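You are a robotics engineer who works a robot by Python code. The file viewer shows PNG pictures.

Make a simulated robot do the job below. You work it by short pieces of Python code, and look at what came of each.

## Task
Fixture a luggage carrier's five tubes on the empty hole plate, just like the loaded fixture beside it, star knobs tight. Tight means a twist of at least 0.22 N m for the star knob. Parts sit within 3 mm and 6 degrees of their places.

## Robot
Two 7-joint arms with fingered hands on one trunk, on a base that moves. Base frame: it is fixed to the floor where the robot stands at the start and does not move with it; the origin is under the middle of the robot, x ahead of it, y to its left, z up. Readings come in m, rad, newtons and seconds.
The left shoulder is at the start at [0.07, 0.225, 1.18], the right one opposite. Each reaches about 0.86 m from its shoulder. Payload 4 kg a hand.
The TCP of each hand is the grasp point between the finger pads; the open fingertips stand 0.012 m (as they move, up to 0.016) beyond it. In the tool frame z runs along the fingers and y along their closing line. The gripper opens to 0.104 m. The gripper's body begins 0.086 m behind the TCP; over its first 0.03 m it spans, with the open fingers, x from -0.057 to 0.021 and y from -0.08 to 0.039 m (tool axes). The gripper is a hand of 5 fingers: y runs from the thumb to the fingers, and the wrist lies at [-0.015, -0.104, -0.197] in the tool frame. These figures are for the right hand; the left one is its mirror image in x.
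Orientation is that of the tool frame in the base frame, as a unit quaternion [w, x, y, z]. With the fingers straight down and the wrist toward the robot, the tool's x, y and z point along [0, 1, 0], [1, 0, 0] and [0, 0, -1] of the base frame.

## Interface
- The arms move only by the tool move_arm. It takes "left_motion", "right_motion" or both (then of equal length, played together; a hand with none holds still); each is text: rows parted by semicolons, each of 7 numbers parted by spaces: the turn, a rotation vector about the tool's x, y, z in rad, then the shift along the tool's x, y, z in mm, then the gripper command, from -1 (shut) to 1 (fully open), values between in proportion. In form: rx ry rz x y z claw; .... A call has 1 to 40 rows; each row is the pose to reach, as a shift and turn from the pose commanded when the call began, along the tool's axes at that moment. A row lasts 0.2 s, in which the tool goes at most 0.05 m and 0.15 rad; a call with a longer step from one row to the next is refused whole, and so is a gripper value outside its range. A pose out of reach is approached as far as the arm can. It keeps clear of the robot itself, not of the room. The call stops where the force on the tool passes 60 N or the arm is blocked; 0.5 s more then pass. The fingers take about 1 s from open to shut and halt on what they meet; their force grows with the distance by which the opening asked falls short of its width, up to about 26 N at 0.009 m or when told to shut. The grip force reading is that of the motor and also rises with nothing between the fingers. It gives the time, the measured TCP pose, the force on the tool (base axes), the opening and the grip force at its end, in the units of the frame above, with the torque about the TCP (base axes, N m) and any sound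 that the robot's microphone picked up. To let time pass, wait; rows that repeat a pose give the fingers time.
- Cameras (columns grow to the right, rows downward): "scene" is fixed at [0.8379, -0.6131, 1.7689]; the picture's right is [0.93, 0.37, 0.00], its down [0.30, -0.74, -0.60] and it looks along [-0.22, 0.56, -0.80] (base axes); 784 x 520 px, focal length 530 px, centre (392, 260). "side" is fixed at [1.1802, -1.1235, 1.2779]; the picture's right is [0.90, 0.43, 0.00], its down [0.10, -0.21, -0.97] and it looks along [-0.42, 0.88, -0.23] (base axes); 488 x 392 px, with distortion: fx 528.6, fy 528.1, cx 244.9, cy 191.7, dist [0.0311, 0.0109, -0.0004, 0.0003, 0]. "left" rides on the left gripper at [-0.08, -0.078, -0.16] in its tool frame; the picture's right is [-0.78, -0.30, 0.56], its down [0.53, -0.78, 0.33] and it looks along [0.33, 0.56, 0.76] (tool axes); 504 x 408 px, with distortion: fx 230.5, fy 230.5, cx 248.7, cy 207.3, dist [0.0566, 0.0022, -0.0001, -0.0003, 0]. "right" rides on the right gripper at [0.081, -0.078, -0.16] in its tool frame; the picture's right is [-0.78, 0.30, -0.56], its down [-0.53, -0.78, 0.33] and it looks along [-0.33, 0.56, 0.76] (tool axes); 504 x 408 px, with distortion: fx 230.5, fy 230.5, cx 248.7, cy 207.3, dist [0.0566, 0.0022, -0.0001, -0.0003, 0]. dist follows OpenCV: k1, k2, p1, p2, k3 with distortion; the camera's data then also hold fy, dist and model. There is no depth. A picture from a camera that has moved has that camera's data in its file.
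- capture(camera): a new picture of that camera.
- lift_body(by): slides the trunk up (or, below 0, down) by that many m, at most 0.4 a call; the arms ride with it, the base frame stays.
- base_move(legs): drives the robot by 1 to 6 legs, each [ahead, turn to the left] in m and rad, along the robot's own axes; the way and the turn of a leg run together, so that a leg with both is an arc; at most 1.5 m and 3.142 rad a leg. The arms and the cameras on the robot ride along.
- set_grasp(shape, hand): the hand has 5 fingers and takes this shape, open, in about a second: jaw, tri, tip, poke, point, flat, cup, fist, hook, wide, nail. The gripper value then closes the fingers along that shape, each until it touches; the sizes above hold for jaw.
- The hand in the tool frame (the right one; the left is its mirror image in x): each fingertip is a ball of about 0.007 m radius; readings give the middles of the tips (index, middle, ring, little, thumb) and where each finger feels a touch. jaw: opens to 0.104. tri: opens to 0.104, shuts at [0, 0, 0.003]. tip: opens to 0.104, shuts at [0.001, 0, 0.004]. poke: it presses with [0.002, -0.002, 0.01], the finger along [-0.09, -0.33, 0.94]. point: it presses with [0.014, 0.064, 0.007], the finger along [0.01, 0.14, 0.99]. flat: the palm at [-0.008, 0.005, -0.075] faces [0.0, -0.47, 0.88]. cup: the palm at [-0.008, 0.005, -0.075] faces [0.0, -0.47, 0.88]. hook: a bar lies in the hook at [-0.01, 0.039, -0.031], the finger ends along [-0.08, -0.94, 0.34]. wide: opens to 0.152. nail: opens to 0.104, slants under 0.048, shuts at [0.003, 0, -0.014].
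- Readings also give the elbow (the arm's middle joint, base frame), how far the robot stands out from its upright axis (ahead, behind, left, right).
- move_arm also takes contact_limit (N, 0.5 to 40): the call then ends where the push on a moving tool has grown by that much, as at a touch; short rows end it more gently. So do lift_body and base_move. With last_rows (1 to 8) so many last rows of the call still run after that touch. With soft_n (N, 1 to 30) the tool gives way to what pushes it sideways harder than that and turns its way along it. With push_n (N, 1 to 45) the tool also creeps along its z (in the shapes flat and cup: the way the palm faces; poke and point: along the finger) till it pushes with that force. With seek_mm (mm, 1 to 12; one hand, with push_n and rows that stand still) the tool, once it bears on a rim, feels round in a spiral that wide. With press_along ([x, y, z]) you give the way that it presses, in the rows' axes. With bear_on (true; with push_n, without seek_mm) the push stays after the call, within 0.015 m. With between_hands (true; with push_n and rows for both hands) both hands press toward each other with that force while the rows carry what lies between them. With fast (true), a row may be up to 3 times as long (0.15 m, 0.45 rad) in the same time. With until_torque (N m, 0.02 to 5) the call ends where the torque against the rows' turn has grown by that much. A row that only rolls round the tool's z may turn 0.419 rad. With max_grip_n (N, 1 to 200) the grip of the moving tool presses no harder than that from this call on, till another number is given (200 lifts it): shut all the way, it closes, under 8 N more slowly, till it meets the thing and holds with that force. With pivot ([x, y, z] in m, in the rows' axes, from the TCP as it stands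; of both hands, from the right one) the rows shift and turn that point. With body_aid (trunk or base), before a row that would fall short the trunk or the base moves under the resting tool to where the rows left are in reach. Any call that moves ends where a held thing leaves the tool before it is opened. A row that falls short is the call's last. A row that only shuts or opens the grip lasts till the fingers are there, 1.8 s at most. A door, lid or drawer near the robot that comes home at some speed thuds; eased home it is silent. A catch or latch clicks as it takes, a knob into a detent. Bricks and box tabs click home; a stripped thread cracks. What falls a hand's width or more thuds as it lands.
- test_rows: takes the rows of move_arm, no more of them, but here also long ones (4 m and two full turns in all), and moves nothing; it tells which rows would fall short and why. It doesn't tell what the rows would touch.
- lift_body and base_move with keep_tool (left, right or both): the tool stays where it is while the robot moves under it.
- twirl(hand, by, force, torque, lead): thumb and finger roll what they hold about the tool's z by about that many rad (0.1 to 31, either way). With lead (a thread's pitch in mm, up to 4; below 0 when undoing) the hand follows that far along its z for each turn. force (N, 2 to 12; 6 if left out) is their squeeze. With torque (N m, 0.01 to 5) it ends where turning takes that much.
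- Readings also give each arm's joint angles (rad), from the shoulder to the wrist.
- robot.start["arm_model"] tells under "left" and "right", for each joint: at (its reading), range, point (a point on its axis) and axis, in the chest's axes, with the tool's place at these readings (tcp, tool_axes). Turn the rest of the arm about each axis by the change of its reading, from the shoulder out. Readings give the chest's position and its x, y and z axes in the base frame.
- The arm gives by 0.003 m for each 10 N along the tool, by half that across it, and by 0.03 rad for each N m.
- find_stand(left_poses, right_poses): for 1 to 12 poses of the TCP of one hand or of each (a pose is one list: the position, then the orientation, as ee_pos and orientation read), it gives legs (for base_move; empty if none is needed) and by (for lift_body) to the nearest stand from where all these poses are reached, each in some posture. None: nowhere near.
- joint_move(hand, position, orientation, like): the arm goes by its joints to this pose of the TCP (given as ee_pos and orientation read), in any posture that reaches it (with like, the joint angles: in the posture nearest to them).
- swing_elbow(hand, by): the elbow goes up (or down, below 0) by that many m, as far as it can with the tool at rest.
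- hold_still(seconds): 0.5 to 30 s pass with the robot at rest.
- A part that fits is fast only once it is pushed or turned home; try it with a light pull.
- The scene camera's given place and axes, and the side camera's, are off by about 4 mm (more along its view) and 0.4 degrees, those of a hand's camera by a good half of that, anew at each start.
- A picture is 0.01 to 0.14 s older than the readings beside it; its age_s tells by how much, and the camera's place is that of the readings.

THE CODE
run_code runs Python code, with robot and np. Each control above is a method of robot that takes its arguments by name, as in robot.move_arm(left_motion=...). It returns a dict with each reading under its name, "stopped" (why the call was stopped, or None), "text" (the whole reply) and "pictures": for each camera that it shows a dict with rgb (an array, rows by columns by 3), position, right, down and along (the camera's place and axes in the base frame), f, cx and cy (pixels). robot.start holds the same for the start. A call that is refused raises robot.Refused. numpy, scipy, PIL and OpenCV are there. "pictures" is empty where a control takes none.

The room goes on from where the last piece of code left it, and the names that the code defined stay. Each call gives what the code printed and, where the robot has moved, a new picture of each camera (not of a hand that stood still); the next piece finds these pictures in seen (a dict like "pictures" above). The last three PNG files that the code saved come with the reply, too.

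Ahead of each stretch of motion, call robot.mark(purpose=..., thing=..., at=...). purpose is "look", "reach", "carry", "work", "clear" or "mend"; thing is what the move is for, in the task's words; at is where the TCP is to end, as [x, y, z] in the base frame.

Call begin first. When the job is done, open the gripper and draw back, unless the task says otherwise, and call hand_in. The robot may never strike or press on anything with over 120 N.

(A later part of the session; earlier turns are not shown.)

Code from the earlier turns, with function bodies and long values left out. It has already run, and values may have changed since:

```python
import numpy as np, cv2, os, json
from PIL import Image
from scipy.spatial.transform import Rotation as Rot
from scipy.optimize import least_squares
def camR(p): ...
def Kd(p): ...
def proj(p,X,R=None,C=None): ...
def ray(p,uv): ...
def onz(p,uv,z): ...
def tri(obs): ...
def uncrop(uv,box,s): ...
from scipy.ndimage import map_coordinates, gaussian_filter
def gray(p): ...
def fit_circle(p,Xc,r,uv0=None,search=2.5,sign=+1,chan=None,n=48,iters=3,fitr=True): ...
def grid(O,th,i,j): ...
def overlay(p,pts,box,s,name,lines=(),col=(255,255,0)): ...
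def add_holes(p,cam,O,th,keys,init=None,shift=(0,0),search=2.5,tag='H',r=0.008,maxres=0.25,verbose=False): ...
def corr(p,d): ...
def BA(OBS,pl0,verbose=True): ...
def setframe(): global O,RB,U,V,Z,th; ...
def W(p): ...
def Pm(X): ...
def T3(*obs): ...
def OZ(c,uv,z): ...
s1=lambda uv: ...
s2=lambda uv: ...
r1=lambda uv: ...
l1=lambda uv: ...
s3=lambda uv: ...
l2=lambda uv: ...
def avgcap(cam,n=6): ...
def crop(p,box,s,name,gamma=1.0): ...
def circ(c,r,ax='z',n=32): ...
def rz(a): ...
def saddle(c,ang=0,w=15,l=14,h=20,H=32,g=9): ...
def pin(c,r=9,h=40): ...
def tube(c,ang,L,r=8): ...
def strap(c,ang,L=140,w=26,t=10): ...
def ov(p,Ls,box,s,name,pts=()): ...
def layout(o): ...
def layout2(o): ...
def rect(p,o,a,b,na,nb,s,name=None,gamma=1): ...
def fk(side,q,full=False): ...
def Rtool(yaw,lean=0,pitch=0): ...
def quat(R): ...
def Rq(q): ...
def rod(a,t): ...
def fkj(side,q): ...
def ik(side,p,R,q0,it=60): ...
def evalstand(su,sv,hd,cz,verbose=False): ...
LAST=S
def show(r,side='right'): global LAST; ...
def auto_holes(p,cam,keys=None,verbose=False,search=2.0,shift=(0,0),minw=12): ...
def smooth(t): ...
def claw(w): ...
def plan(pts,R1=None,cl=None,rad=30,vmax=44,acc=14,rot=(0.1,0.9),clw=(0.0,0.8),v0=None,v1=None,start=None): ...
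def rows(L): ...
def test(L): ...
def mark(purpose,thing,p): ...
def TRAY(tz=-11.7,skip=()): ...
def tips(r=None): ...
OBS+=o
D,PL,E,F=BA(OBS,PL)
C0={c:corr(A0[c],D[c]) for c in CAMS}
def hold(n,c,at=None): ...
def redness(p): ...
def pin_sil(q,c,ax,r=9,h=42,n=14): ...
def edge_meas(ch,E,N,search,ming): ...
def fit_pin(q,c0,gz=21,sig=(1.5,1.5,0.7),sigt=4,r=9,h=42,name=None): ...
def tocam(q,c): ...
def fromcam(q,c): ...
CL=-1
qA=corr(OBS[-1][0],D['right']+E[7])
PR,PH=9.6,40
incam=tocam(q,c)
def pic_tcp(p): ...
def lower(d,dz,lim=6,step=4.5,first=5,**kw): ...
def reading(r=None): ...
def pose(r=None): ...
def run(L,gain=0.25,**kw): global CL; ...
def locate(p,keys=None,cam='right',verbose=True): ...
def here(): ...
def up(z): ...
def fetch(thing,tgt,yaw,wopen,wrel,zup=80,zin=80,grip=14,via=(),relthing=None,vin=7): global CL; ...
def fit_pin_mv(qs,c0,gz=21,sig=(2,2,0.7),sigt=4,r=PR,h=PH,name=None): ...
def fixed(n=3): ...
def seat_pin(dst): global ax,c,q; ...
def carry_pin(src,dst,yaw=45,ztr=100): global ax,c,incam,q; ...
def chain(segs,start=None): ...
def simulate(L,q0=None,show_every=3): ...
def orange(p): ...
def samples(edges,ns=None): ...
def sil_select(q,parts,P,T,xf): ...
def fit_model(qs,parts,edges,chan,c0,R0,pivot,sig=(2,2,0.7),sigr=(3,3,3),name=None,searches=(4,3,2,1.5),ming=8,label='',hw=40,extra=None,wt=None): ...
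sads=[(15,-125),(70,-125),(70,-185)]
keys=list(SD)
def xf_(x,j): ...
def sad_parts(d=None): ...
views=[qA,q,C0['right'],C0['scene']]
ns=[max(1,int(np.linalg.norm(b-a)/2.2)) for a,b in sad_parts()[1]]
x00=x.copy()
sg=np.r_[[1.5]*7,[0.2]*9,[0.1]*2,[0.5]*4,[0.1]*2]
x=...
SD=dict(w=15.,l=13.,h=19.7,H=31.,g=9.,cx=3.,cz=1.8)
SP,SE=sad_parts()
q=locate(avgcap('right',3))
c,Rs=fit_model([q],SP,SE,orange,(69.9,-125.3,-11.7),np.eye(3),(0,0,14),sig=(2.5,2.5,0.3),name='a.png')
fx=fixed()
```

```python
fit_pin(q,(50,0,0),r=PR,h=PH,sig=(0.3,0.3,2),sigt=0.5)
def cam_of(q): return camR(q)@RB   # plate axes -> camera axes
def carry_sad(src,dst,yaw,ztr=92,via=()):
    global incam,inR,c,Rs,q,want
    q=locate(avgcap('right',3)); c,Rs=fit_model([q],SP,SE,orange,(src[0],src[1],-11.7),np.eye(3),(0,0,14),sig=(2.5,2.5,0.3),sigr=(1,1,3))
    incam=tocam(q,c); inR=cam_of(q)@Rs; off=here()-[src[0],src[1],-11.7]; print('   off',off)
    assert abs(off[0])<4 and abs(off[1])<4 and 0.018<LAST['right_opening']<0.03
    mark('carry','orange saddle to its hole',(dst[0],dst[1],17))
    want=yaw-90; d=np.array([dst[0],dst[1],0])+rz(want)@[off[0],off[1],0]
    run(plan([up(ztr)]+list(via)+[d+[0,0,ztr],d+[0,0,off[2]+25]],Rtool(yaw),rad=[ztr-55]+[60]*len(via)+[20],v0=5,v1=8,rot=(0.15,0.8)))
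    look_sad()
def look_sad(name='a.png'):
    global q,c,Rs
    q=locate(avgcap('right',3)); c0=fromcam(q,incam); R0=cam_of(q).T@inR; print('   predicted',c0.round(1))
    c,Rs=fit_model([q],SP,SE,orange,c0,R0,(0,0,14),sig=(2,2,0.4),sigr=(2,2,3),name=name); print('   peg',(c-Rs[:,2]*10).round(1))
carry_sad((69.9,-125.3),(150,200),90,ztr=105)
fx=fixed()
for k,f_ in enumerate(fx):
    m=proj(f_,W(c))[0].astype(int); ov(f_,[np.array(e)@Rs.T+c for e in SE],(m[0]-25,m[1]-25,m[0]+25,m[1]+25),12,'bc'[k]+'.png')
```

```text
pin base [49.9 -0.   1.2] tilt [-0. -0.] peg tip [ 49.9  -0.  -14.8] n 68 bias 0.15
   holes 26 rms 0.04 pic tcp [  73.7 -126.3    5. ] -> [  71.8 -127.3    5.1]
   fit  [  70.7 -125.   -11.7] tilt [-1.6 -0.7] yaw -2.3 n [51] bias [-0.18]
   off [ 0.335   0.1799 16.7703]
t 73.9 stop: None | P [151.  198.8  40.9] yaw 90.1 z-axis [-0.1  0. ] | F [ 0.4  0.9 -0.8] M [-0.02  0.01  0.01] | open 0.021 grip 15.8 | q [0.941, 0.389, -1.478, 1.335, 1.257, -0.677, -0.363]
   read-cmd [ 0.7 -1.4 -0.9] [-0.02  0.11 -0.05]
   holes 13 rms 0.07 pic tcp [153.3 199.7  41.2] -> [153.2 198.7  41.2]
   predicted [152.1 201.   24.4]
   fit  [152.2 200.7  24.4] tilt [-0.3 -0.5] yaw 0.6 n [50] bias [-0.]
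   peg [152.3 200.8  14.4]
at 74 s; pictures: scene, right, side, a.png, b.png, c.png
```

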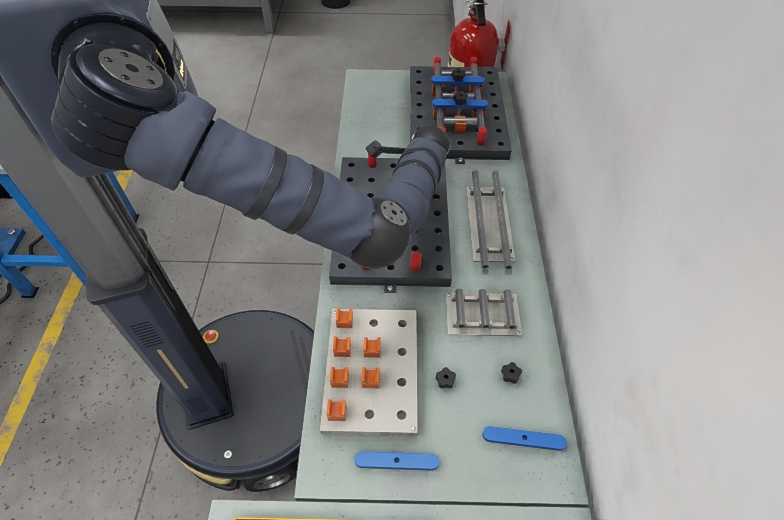

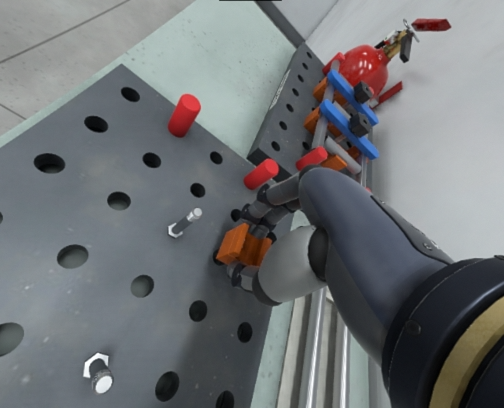

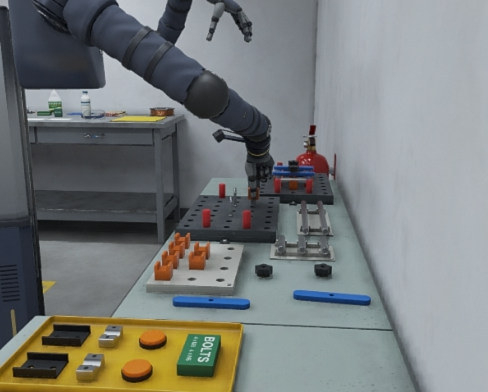

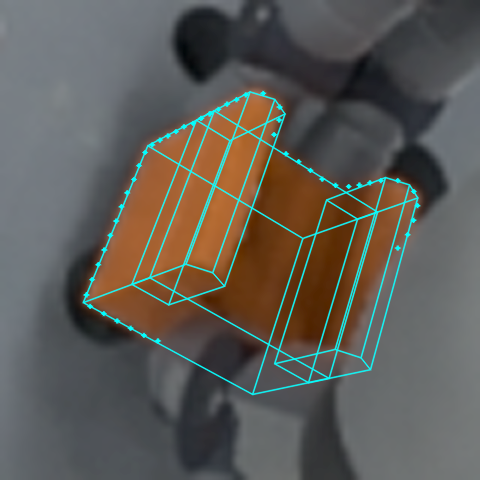

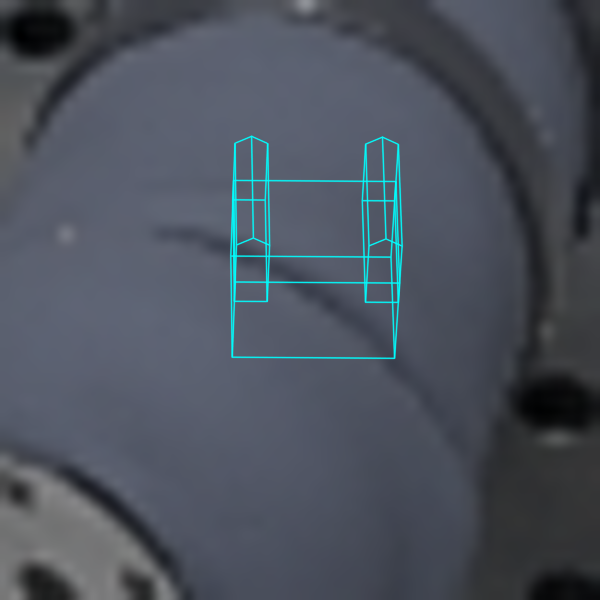

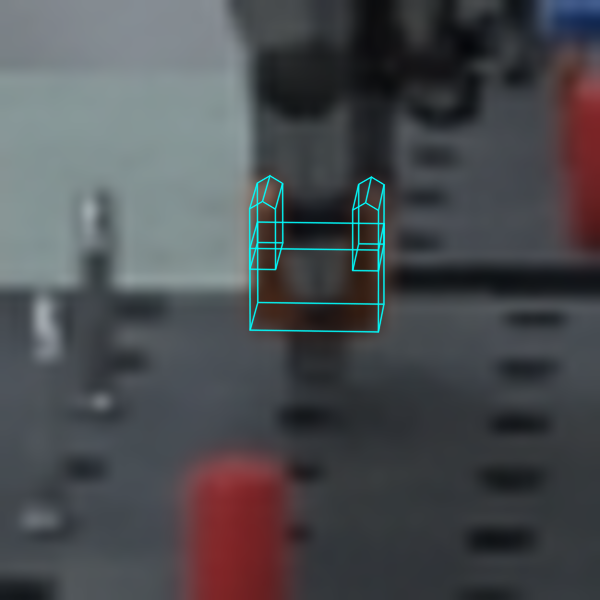

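```python
for pv in[(50,300),(150,300),(214.8,385)]: fit_pin(q,pv+(0.5,),r=PR,h=PH,sig=(0.4,0.4,2),sigt=0.5)
def lower(d,dz,lim=6,step=4.5,first=5,dyaw=0,about=None,**kw):
    p0,R0=pose(); n=max(2,int(np.ceil(dz/step))); L=[]; P0_=Pm(p0); ab=P0_ if about is None else np.array(about,float)
    for k in range(1,n+1):
        z=dz*k/n; f=min(1,z/first) if first else 1; Rz=rz(dyaw*f)
        L.append((W(ab+Rz@(P0_-ab)+[d[0]*f,d[1]*f,-z]),Rz@R0,CL))
    return run(L,contact_limit=lim,**kw)
def seat_sad(dst):
    peg=c-Rs[:,2]*8; yw=np.degrees(np.arctan2(Rs[1,0],Rs[0,0])); dy=want-yw
    assert np.hypot(*(peg[:2]-dst))<5 and abs(dy)<8
    r=lower(np.array(dst)-peg[:2],c[2]+0.8,first=4.5,dyaw=dy if abs(dy)>0.7 else 0,about=c)
    look_sad('b.png')
    assert c[2]<2 and np.hypot(*(c[:2]-dst))<2
seat_sad((150,200))
```

```text
pin base [ 50.1 300.    0.2] tilt [ 0.1 -0. ] peg tip [ 50.1 300.  -15.8] n 68 bias 0.11
pin base [149.4 300.    1.3] tilt [0.1 0.1] peg tip [149.4 299.9 -14.7] n 68 bias 0.12
pin base [214.6 384.9   1. ] tilt [-0.4  0.2] peg tip [214.7 384.9 -15. ] n 56 bias 0.07
t 75.4 stop: None | P [147.7 200.1  15.9] yaw 89.9 z-axis [-0.1  0. ] | F [ 1.  -1.   1.5] M [ 0.04  0.   -0.01] | open 0.0211 grip 16.0 | q [0.918, 0.365, -1.504, 1.274, 1.274, -0.627, -0.403]
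   read-cmd [-0.6  1.1 -0.5] [-0.02  0.08  0.07]
   holes 12 rms 0.06 pic tcp [151.3 199.6  17.9] -> [150.7 198.1  17.7]
   predicted [149.6 200.5   0.9]
   fit  [149.8 200.2   0.9] tilt [-1.2 -0.8] yaw -0.1 n [51] bias [-0.03]
   peg [150.  200.3  -9.1]
at 75 s; pictures: scene, right, side, b.png
```

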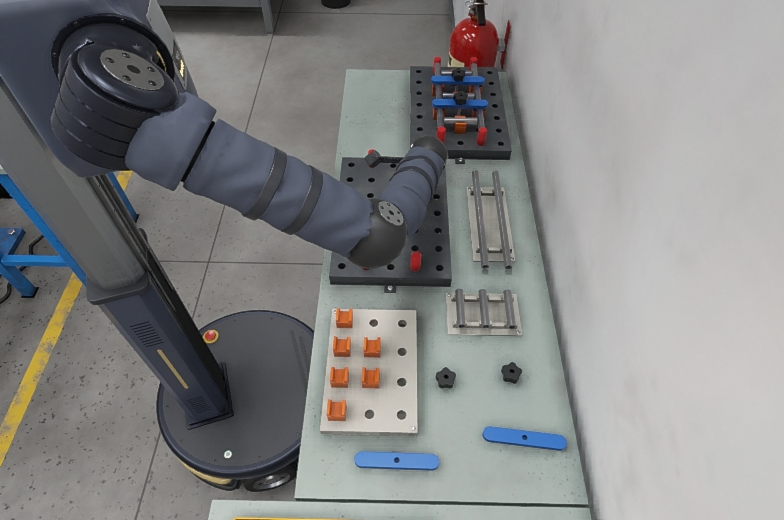

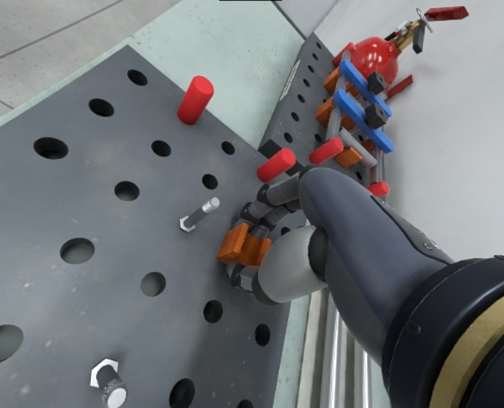

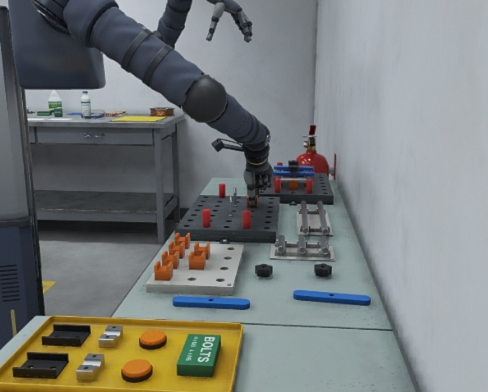

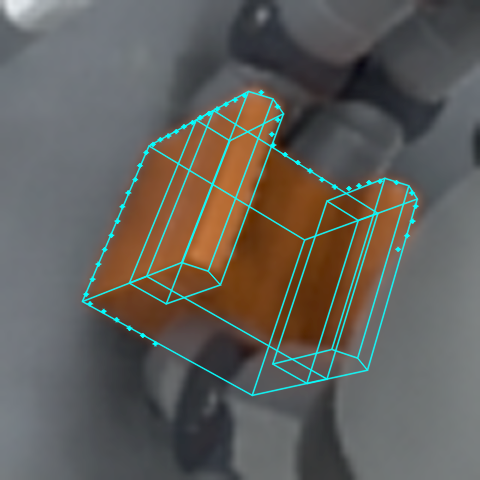

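```python
fetch('orange saddle in the tray',(69.2,-184.6,5.6),90,37,36,relthing='orange saddle',zup=82,zin=78,grip=16)
carry_sad((69.9,-185.3),(150,100),90,ztr=105)
seat_sad((150,100))
fit_model([q],SP,SE,orange,(150,200,0.5),np.eye(3),(0,0,14),sig=(1,1,1),sigr=(.5,.5,4),name='c.png')
```

```text
t 76.9 stop: None | P [146.9 199.3  15.7] yaw 90.1 z-axis [-0.1 -0.1] | F [ 1.5 -0.2  0.3] M [ 0.03 -0.02 -0.03] | open 0.0366 grip 0.1 | q [0.916, 0.367, -1.504, 1.272, 1.276, -0.627, -0.407]
   read-cmd [-1.1  0.  -0.6] [ 0.1   0.08 -0.06]
t 82.1 stop: None | P [  68.6 -184.5    6.8] yaw 90.1 z-axis [-0.1  0. ] | F [ 0.1 -0.4  0.2] M [ 0.03 -0.   -0.02] | open 0.0207 grip 15.7 | q [0.632, 1.351, -1.578, 1.792, 2.117, -0.363, -1.504]
   read-cmd [-0.6  0.1  1.2] [-0.02  0.11 -0.05]
   touch [[0.0097, 0.0121, 0.0041], [-0.009, 0.0122, 0.0036], None, None, [0.0003, -0.0137, 0.0031]]
   holes 23 rms 0.08 pic tcp [  73.3 -184.2    6.4] -> [  71.1 -186.8    6.6]
   fit  [  70.  -185.3  -11.7] tilt [-1.2 -0.4] yaw -1.4 n [51] bias [-0.17]
   off [-0.7907  0.7156 17.4753]
t 85.9 stop: None | P [151.2  99.1  42.1] yaw 90.1 z-axis [-0.2 -0.1] | F [ 0.7  0.6 -0.6] M [-0.04  0.    0.  ] | open 0.0202 grip 15.6 | q [0.909, 0.672, -1.496, 1.564, 1.316, -0.63, -0.436]
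   read-cmd [ 2.  -1.6 -0.4] [ 0.07  0.25 -0.05]
   holes 20 rms 0.07 pic tcp [152.5  99.9  42.7] -> [152.1  98.4  42.4]
   predicted [150.9  99.9  24. ]
   fit  [151.   99.6  24.1] tilt [-1.2 -1.2] yaw -0.7 n [52] bias [0.06]
   peg [151.2  99.8  14.1]
t 87.5 stop: None | P [149.3 101.1  16.7] yaw 90.5 z-axis [-0.1  0. ] | F [ 0.2 -0.3  2.9] M [-0.02 -0.03 -0.03] | open 0.0207 grip 16.3 | q [0.876, 0.639, -1.499, 1.492, 1.34, -0.597, -0.506]
   read-cmd [ 0.7  0.5 -0.8] [-0.04  0.05  0.19]
   holes 19 rms 0.09 pic tcp [151.1 101.4  18.6] -> [151.   99.3  18.4]
   predicted [149.9 100.8   0.1]
   fit  [149.9 100.7   0.1] tilt [-1.3 -1.9] yaw -0.1 n [52] bias [-0.01]
   peg [150.2 101.   -9.9]
   fit  [149.7 199.8   0.3] tilt [-0.1 -0. ] yaw -0.6 n [63] bias [-0.08]
at 87 s; pictures: scene, right, side, a.png, b.png, c.png
```

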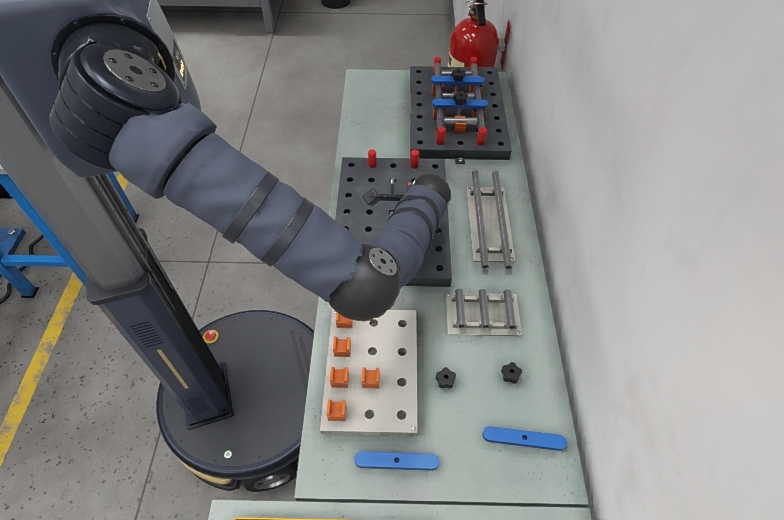

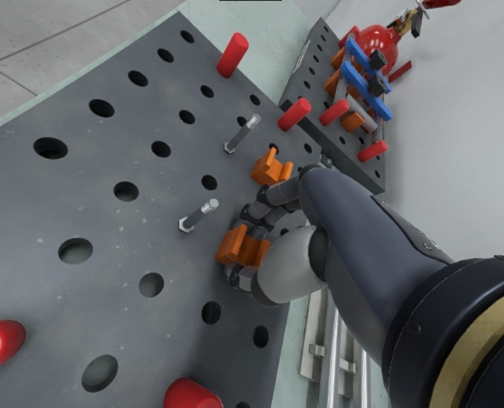

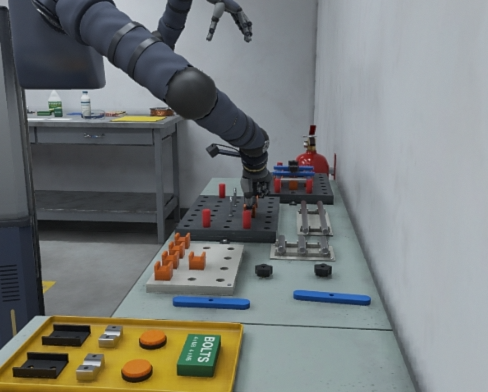

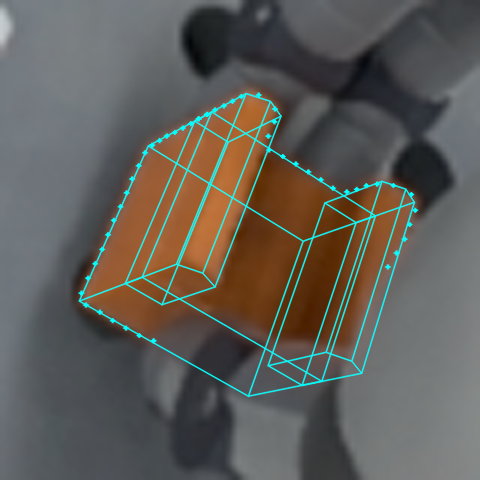

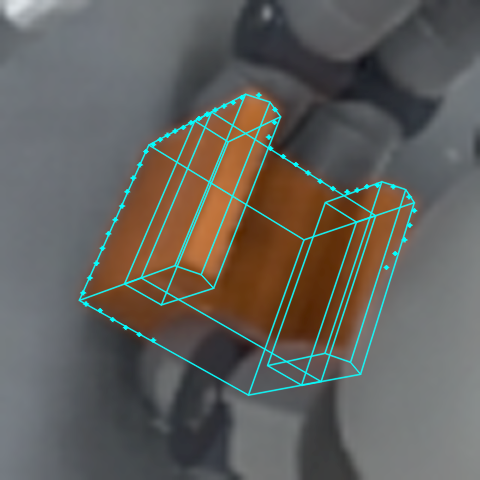

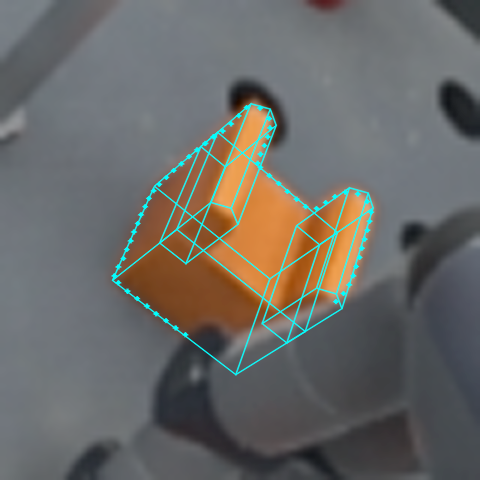

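```python
sd=fixed(4)[1]; pt=here()
im=rect(sd,pt+[-50,0,100],(1,0,0),(0,0,-1),130,125,7,gamma=0.6).copy()
for k in range(0,131,10): cv2.line(im,(k*7,0),(k*7,910),(0,255,255) if k==50 else (255,255,0),1)
for k in range(0,131,10): cv2.line(im,(0,k*7),(980,k*7),(0,255,255) if k==100 else (255,255,0),1)
Image.fromarray(im).save('c.png')
fetch('orange saddle in the tray',(14.2,-124.8,6),90,37,36,relthing='orange saddle',zup=82,zin=78,grip=16)
carry_sad((14.7,-125.3),(50,200),90,ztr=105)
m=proj(sd,W(c))[0].astype(int); crop(avgcap('side',3),(m[0]-25,m[1]-40,m[0]+45,m[1]+25),13,'b.png',0.6)
```

```text
t 89.0 stop: None | P [146.8 101.3  17.3] yaw 90.5 z-axis [-0.1 -0.1] | F [ 0.6  0.2 -0.6] M [-0.   -0.01  0.01] | open 0.0348 grip 0.1 | q [0.873, 0.639, -1.499, 1.494, 1.339, -0.597, -0.504]
   read-cmd [-1.9  0.7 -0. ] [0.08 0.06 0.14]
t 93.8 stop: None | P [  12.7 -124.1    5.1] yaw 89.9 z-axis [0.  0.1] | F [ 1.1 -0.2  0.3] M [0.02 0.02 0.01] | open 0.0191 grip 15.8 | q [0.656, 1.279, -1.695, 1.977, 1.276, -0.225, -0.651]
   read-cmd [-1.5  0.7 -0.9] [-0.11 -0.02  0.06]
   touch [[0.009, 0.0109, 0.0036], [-0.0097, 0.0106, 0.0037], None, None, [0.0003, -0.0148, 0.004]]
   holes 20 rms 0.11 pic tcp [  15.8 -124.9    5.2] -> [  15.9 -126.1    6.3]
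   fit  [  15.2 -125.7  -11.8] tilt [-1.1 -0.8] yaw 0.3 n [50] bias [-0.21]
   off [-0.7184  0.6009 17.5603]
t 97.8 stop: None | P [ 49. 201.  42.] yaw 90.1 z-axis [0. 0.] | F [-0.3 -0.3 -0.6] M [ 0.01  0.02 -0.03] | open 0.0191 grip 15.6 | q [0.819, 0.424, -1.491, 1.655, 0.831, -0.756, 0.054]
   read-cmd [-0.3  0.4 -0.6] [-0.   -0.   -0.05]
   holes 10 rms 0.04 pic tcp [ 51.8 200.   43. ] -> [ 51.  199.4  42.4]
   predicted [ 50.4 199.9  24.4]
   fit  [ 50.3 199.9  24.4] tilt [-1.1 -1.1] yaw 0.7 n [50] bias [0.07]
   peg [ 50.5 200.1  14.4]
at 98 s; pictures: scene, right, side, c.png, a.png, b.png
```

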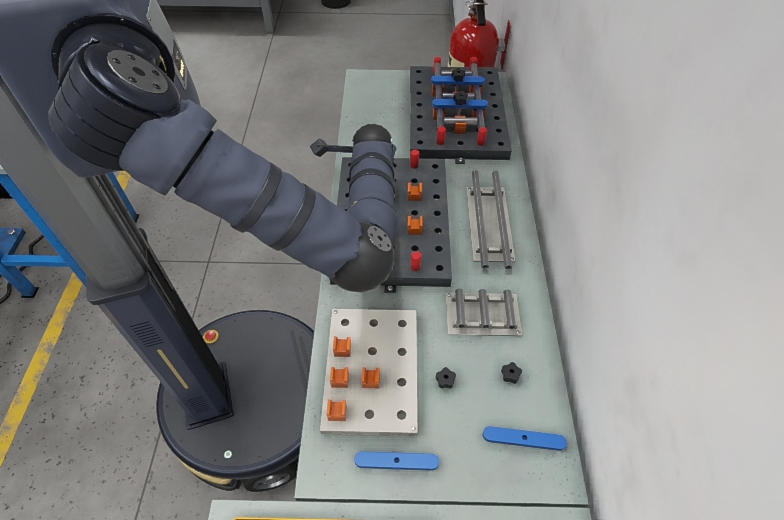

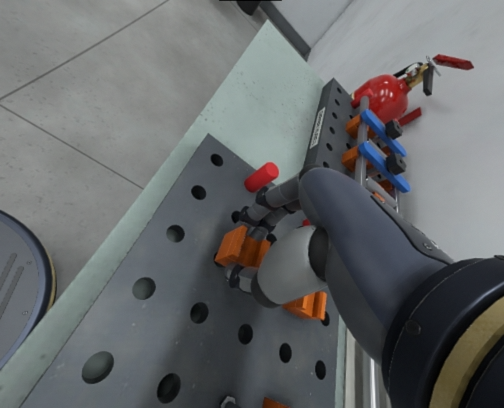

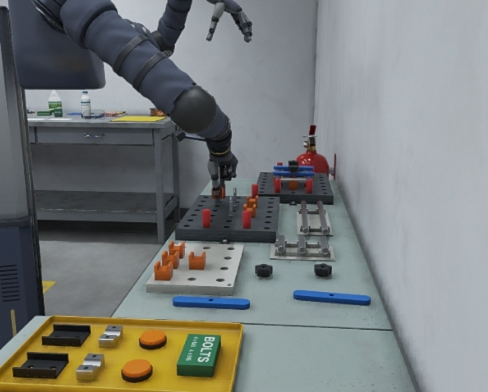

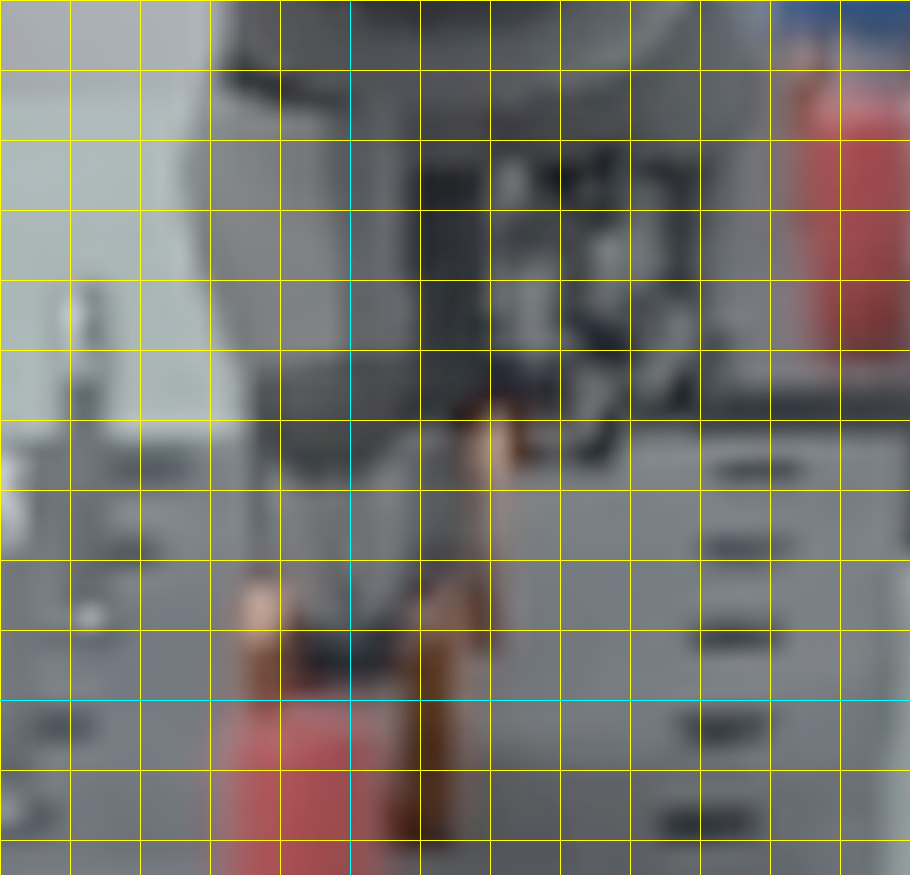

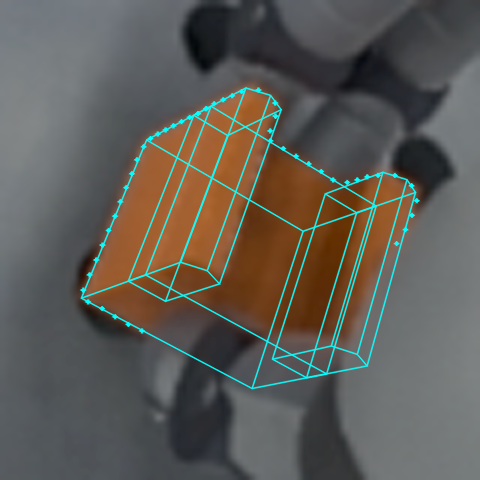

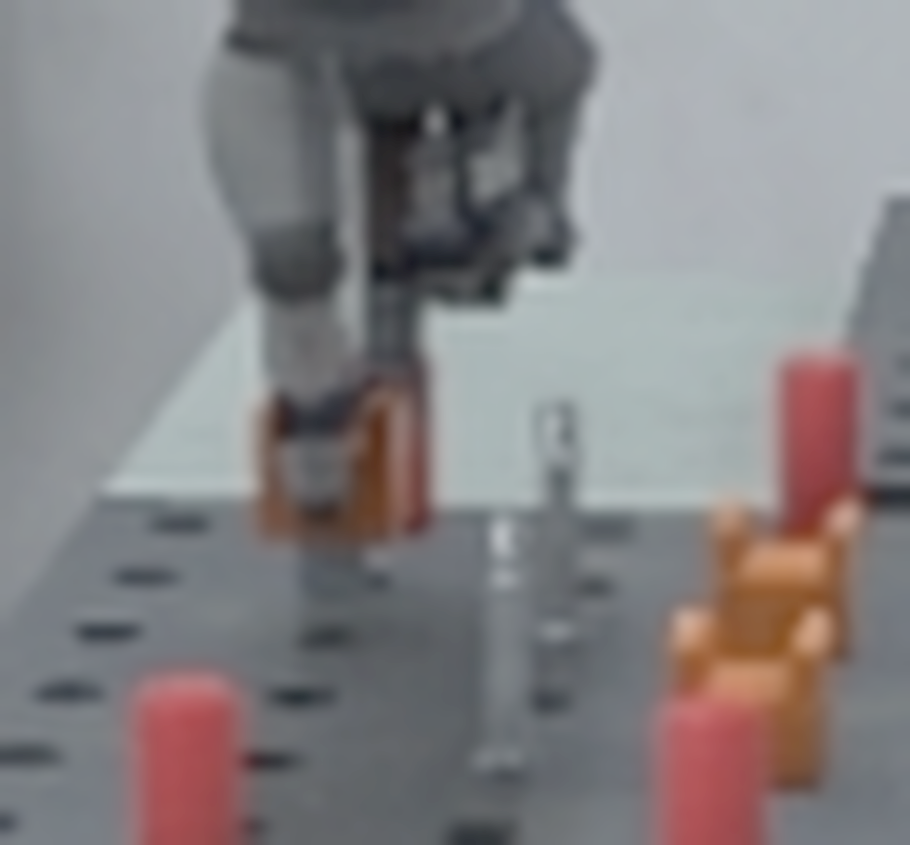

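```python
seat_sad((50,200))
fetch('orange saddle in the tray',(14.0,-184.8,6),90,37,36,relthing='orange saddle',zup=82,zin=78,grip=16)
carry_sad((14.7,-185.3),(50,100),90,ztr=100)
seat_sad((50,100))
fit_model([q],SP,SE,orange,(50,200,0.5),np.eye(3),(0,0,14),sig=(1,1,1),sigr=(.5,.5,4),name='c.png')
L=chain([([up(82),(70,-245,78),(70,-245,6)],Rtool(90)),([(70,-245,105),(100,250,105),(100,250,17)],Rtool(0))]); test(L)
```

```text
t 99.4 stop: None | P [ 47.5 201.3  18.8] yaw 89.5 z-axis [0.  0.1] | F [ 0.7 -0.7  1.1] M [ 0.01  0.01 -0.04] | open 0.0191 grip 16.4 | q [0.784, 0.405, -1.501, 1.59, 0.812, -0.707, 0.037]
   read-cmd [-1.2  0.6  1.6] [-0.11 -0.02 -0.17]
   holes 10 rms 0.05 pic tcp [ 50.2 199.9  17.2] -> [ 50.5 199.3  18.5]
   predicted [ 49.9 199.8   0.4]
   fit  [ 49.9 200.1   0.4] tilt [-1.  -1.5] yaw 0.3 n [50] bias [0.01]
   peg [ 50.1 200.3  -9.6]
t 100.9 stop: None | P [ 47.5 201.2  18.7] yaw 89.5 z-axis [0. 0.] | F [-0.6 -0.4 -1. ] M [-0.02 -0.    0.02] | open 0.0351 grip 0.0 | q [0.784, 0.405, -1.501, 1.59, 0.812, -0.707, 0.038]
   read-cmd [-1.   0.4  1.1] [ 0.03  0.   -0.13]
t 105.9 stop: None | P [  12.6 -184.6    6.7] yaw 89.9 z-axis [-0.2 -0.1] | F [-0.2 -0.2 -0.7] M [-0.02  0.01  0.03] | open 0.0194 grip 16.4 | q [0.578, 1.401, -1.655, 1.929, 2.004, -0.218, -1.435]
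   read-cmd [-1.4  0.2  0.7] [0.07 0.25 0.06]
   touch [[0.008, 0.0112, 0.0044], [-0.0083, 0.0122, 0.0031], None, None, [-0.0007, -0.015, 0.0031]]
   holes 22 rms 0.12 pic tcp [  17.6 -185.3    6.9] -> [  15.2 -186.3    6.7]
   fit  [  15.4 -185.5  -11.7] tilt [-1.4 -0.8] yaw 0.4 n [49] bias [-0.22]
   off [-0.913   0.5262 17.8003]
t 109.7 stop: None | P [ 48.7 100.1  42.3] yaw 89.9 z-axis [-0.2 -0.2] | F [-0.3  0.3 -0.5] M [-0.03  0.01  0.04] | open 0.0198 grip 15.9 | q [0.791, 0.721, -1.518, 1.871, 0.862, -0.674, 0.005]
   read-cmd [-0.4 -0.4 -0.5] [0.21 0.15 0.06]
   holes 16 rms 0.05 pic tcp [52.7 99.7 44.4] -> [51.6 98.4 44. ]
   predicted [51.8 99.1 25.6]
   fit  [52.  98.6 25.6] tilt [-1.7 -1. ] yaw 0.1 n [49] bias [0.]
   peg [52.3 98.8 15.6]
t 111.3 stop: None | P [ 45.8 102.7  18.5] yaw 89.8 z-axis [-0.1  0. ] | F [0.7 0.5 3. ] M [ 0.   -0.04 -0.01] | open 0.0202 grip 16.2 | q [0.766, 0.688, -1.548, 1.799, 0.834, -0.616, -0.002]
   read-cmd [-0.9  1.1  2.2] [-0.07  0.07  0.16]
   holes 13 rms 0.06 pic tcp [ 50.5 101.4  16.9] -> [ 49.2 100.3  18.3]
   predicted [ 49.5 101.   -0.1]
   fit  [ 49.9 100.9  -0.1] tilt [-1.2 -2. ] yaw 0.7 n [49] bias [-0.06]
   peg [ 50.1 101.3 -10.1]
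   fit  [ 49.6 199.8   0.4] tilt [-0.2 -0.1] yaw 0.2 n [61] bias [-0.1]
20 rows: every row is in reach
right fingertips at the last pose, as now bent (base frame): [[0.525, 0.234, 0.902], [0.531, 0.218, 0.902], [0.518, 0.196, 0.972], [0.521, 0.185, 0.977], [0.494, 0.214, 0.903]]
at 111 s; pictures: scene, right, side, a.png, b.png, c.png
```

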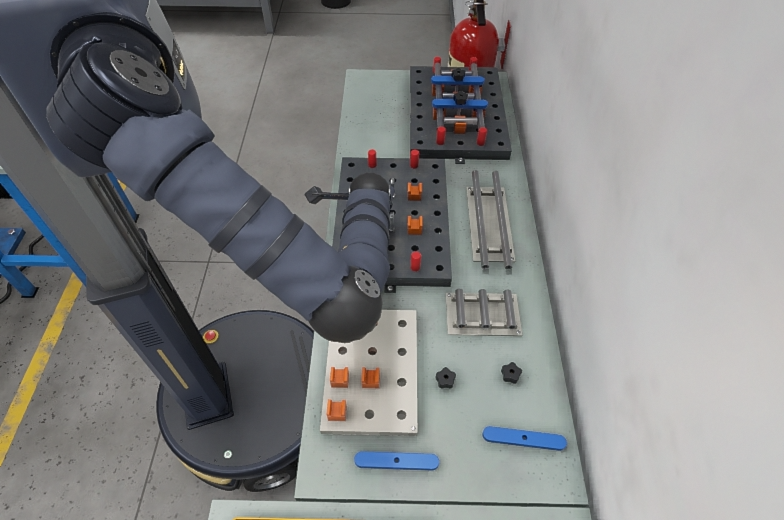

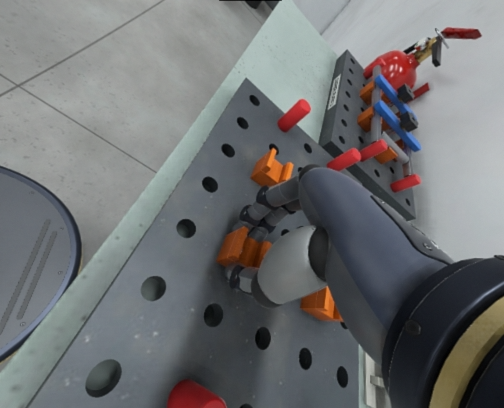

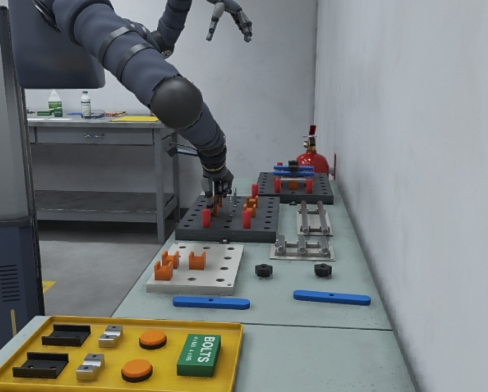

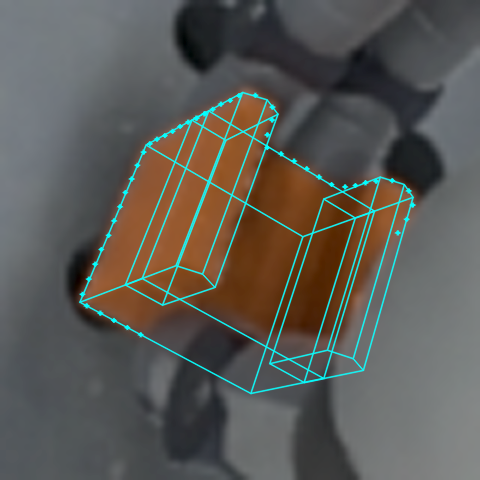

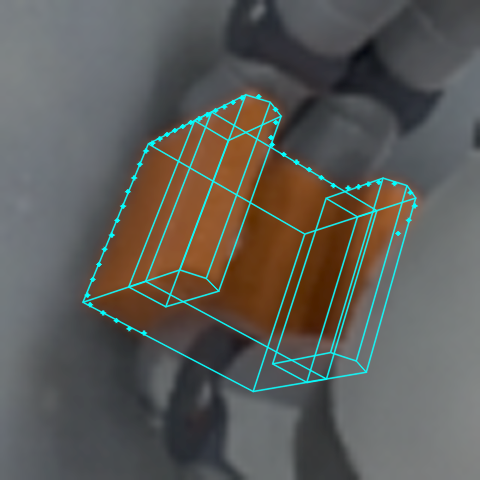

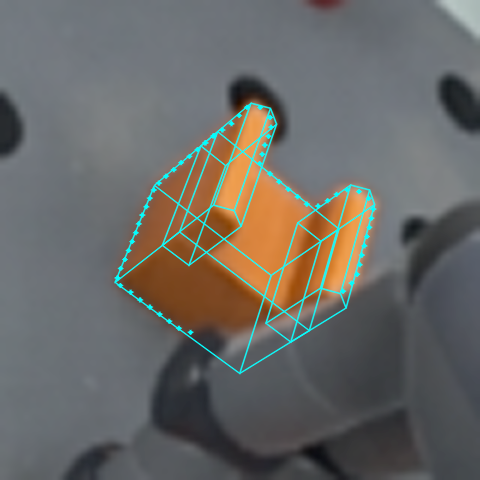

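```python
fetch('orange saddle in the tray',(68.8,-244.6,6),90,37,36,relthing='orange saddle',zup=82,zin=75,grip=16)
carry_sad((69.9,-245.3),(100,250),0,ztr=105)
```

```text
t 112.8 stop: None | P [ 46.3 102.3  16.6] yaw 89.9 z-axis [-0.2 -0.1] | F [-0.3 -0.3  0.3] M [-0.01  0.    0.  ] | open 0.0366 grip 0.1 | q [0.763, 0.688, -1.55, 1.798, 0.833, -0.616, -0.002]
   read-cmd [-0.2  0.4 -0.3] [0.04 0.19 0.01]
t 118.1 stop: None | P [  68.8 -244.8    6.3] yaw 89.7 z-axis [-0.  -0.1] | F [-0.   0.4  0.4] M [-0.03  0.01  0.01] | open 0.0204 grip 15.9 | q [0.576, 1.426, -1.574, 1.7, 2.48, -0.435, -1.916]
   read-cmd [ 0.  -0.2  0.3] [0.11 0.02 0.29]
   touch [[0.0075, 0.012, 0.004], [-0.009, 0.0121, 0.0038], None, None, [0.0004, -0.0139, 0.0032]]
   holes 15 rms 0.06 pic tcp [  71.4 -247.     6.9] -> [  70.8 -246.6    6.3]
   fit  [  70.6 -245.3  -11.7] tilt [-1.2 -0.9] yaw -0.6 n [49] bias [-0.21]
   off [-1.0973  0.6671 17.7403]
t 123.5 stop: None | P [101.2 252.1  41.8] yaw -0.0 z-axis [-0.1 -0.1] | F [ 0.3 -0.1 -0.9] M [ 0.01 -0.   -0.02] | open 0.0207 grip 16.2 | q [0.71, -0.026, -1.379, 1.33, 0.045, -1.574, 1.644]
   read-cmd [ 0.6  1.  -1. ] [ 0.09 -0.07  0.04]
   holes 9 rms 0.03 pic tcp [ 99.8 249.4  42.1] -> [100.  250.3  41.6]
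   predicted [101.3 250.5  23.6]
   fit  [100.8 251.   23.6] tilt [-0.5  0.7] yaw -90.7 n [47] bias [-0.03]
   peg [100.9 250.9  13.6]
at 123 s; pictures: scene, right, side, a.png
```

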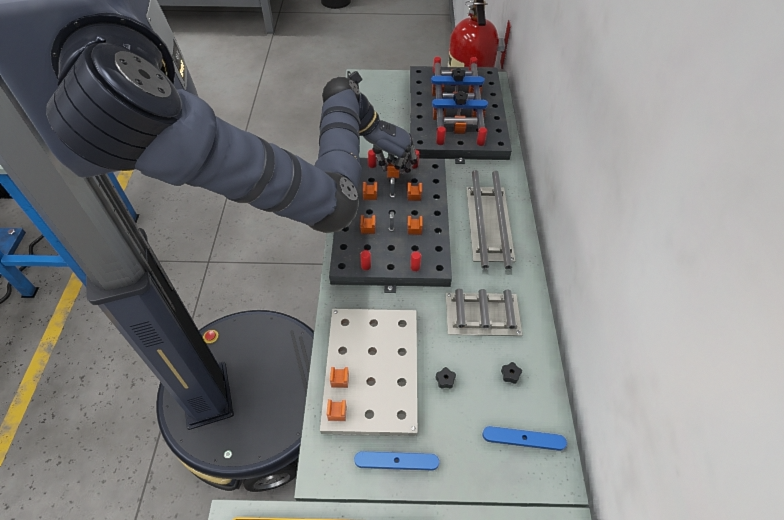

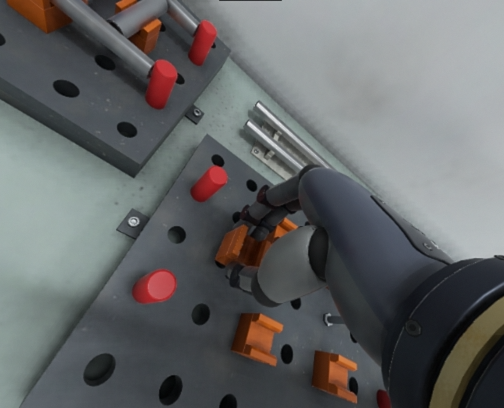

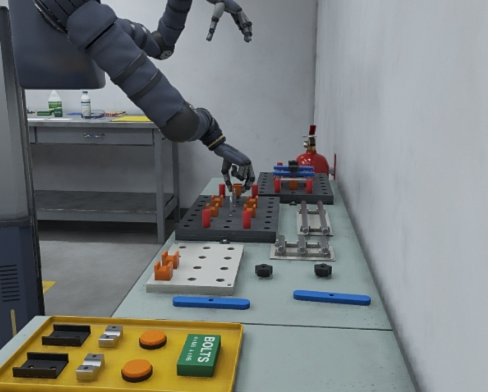

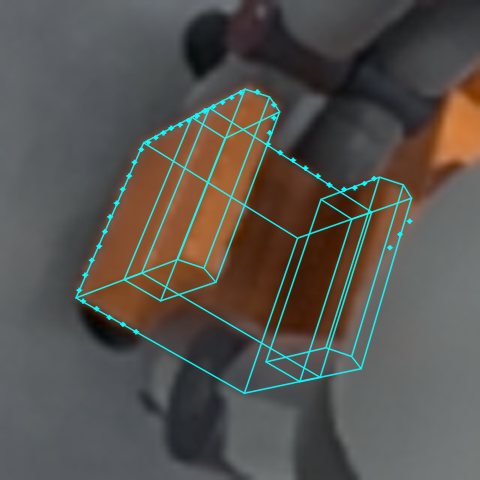

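```python
seat_sad((100,250))
fetch('orange saddle in the tray',(13.8,-244.8,6),90,37,36,relthing='orange saddle',zup=86,zin=78,grip=16)
carry_sad((14.7,-245.3),(100,150),0,ztr=105)
seat_sad((100,150))
fit_model([q],SP,SE,orange,(100,250,0.5),rz(-90),(0,0,14),sig=(1,1,1),sigr=(.5,.5,4),name='c.png')
```

```text
t 125.2 stop: None | P [ 98.6 249.9  19.1] yaw 0.9 z-axis [-0.1  0.1] | F [-0.  -0.9  1.4] M [-0.05 -0.   -0.01] | open 0.02 grip 15.8 | q [0.684, -0.031, -1.393, 1.272, 0.023, -1.508, 1.651]
   read-cmd [-1.3 -0.4  0.9] [ 0.04  0.11 -0.15]
   holes 7 rms 0.06 pic tcp [ 98.3 247.6  19. ] -> [ 98.6 249.2  18.7]
   predicted [ 99.9 249.4   0.7]
   fit  [ 99.8 249.6   0.7] tilt [-1.5  1.4] yaw -89.9 n [50] bias [-0.05]
   peg [100.  249.3  -9.3]
t 126.7 stop: None | P [ 97.7 251.4  16.7] yaw 0.8 z-axis [-0.1  0.1] | F [-0.3 -1.   0.6] M [-0.01  0.    0.  ] | open 0.0358 grip 0.1 | q [0.684, -0.033, -1.393, 1.269, 0.023, -1.504, 1.651]
   read-cmd [-1.9  1.1 -1.7] [ 0.03  0.08 -0.02]
t 133.1 stop: None | P [  13.4 -245.4    4.8] yaw 90.2 z-axis [0.1 0.1] | F [ 0.   0.4 -0.3] M [-0.02  0.05 -0.04] | open 0.021 grip 15.8 | q [1.002, 1.482, -2.155, 1.841, 2.744, -0.291, -2.203]
   read-cmd [-0.4 -0.6 -1.2] [-0.09 -0.13 -0.17]
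   touch [[0.0085, 0.013, 0.0044], [-0.0092, 0.012, 0.0035], None, None, [0.0, -0.0131, 0.0036]]
   holes 17 rms 0.19 pic tcp [  16.8 -246.7    6.8] -> [  16.5 -247.     6.2]
   fit  [  15.5 -244.7  -11.7] tilt [-0.9 -0.4] yaw -0.5 n [50] bias [-0.09]
   off [-0.962   0.4127 17.5153]
t 138.3 stop: None | P [ 99.9 150.   41.8] yaw -0.0 z-axis [0.  0.2] | F [ 0.4  0.4 -1.2] M [-0.01 -0.01  0.01] | open 0.0204 grip 16.2 | q [0.73, 0.29, -1.489, 1.691, 0.117, -1.614, 1.751]
   read-cmd [-0.5 -0.9 -0.7] [-0.03  0.16  0.04]
   holes 10 rms 0.05 pic tcp [ 98.1 147.5  42.9] -> [100.  149.8  42.8]
   predicted [102.4 150.8  24.9]
   fit  [102.  151.5  24.9] tilt [-0.1  0.9] yaw -90.1 n [46] bias [-0.02]
   peg [102.1 151.3  14.9]
t 139.9 stop: None | P [ 98.6 148.5  17.8] yaw -0.0 z-axis [0.  0.2] | F [-0.2  0.3  1.4] M [-0.   -0.03 -0.03] | open 0.0207 grip 15.6 | q [0.696, 0.281, -1.503, 1.63, 0.082, -1.559, 1.766]
   read-cmd [ 0.4 -0.9  1.1] [-0.02  0.12  0.03]
   holes 10 rms 0.08 pic tcp [ 97.2 146.9  17.8] -> [ 98.1 148.2  18.2]
   predicted [100.5 149.3   0.3]
   fit  [100.6 149.4   0.3] tilt [-1.7  1.6] yaw -90.1 n [51] bias [0.01]
   peg [100.9 149.1  -9.7]
   fit  [100.  250.   -0.2] tilt [ 0.1 -0.2] yaw -89.4 n [86] bias [-0.]
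at 140 s; pictures: scene, right, side, a.png, b.png, c.png
```

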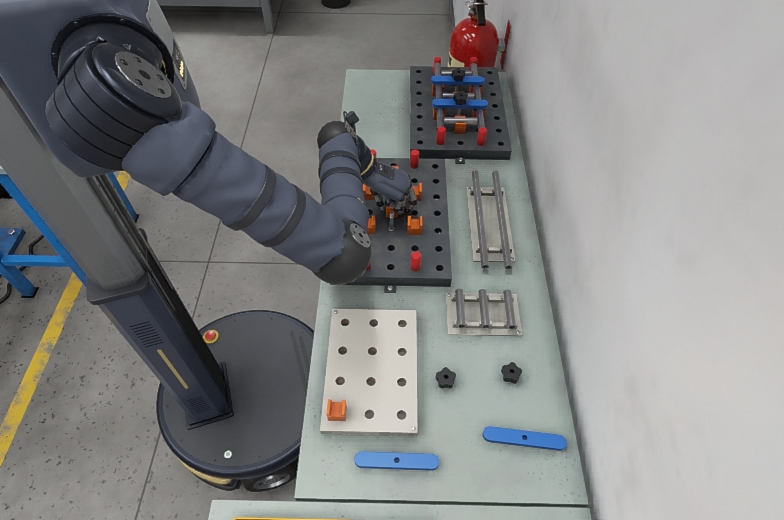

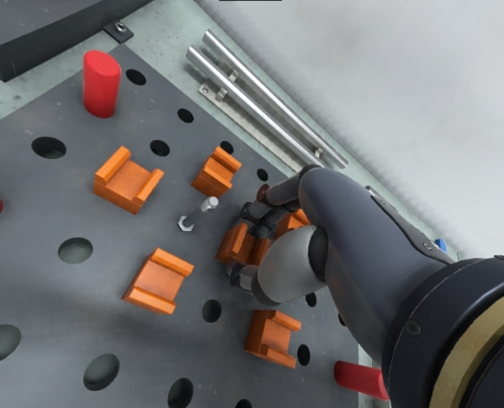

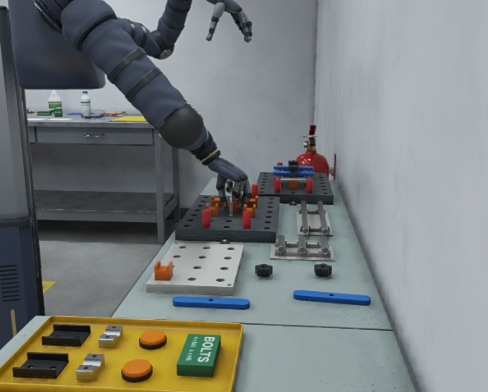

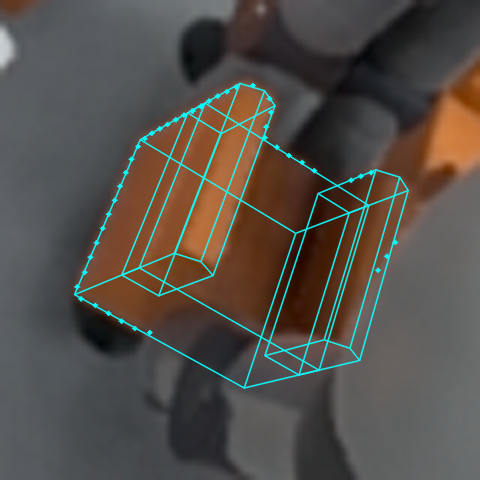

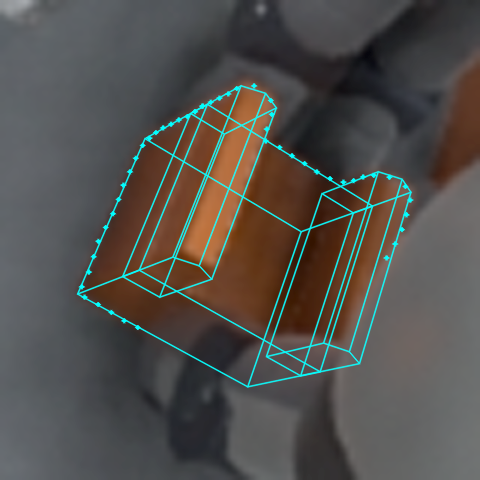

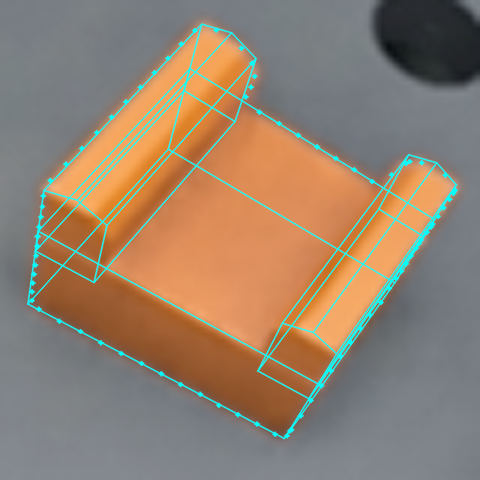

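```python
L=plan([up(86),(13.8,-304.8,78),(13.8,-304.8,6)],Rtool(90),rad=[24,30],v1=7,rot=(0.12,0.8)); test(L)
L2=L[::2]+[L[-1]]+chain([([(13.8,-304.8,100),(100,50,100),(100,50,17)],Rtool(0))],L[-1][:2]); test(L2)
```

```text
21 rows: every row is in reach
right fingertips at the last pose, as now bent (base frame): [[0.612, -0.315, 0.892], [0.629, -0.309, 0.892], [0.652, -0.323, 0.962], [0.664, -0.321, 0.966], [0.634, -0.345, 0.893]]
26 rows: right hand would fall short: row 19, 20, 21, 22, 23, 24, 25, 26 (row 19: joint 1 at its end (1 is at the shoulder); short by 0.013 m and 0.052 rad; another posture of the arm reaches the last pose; with body_aid the robot looks for a place from which the rows are in reach)
right fingertips at the last pose, as now bent (base frame): [[0.597, 0.049, 0.902], [0.602, 0.033, 0.902], [0.588, 0.01, 0.972], [0.59, -0.002, 0.976], [0.566, 0.028, 0.903]]
at 140 s; pictures: scene, side
```

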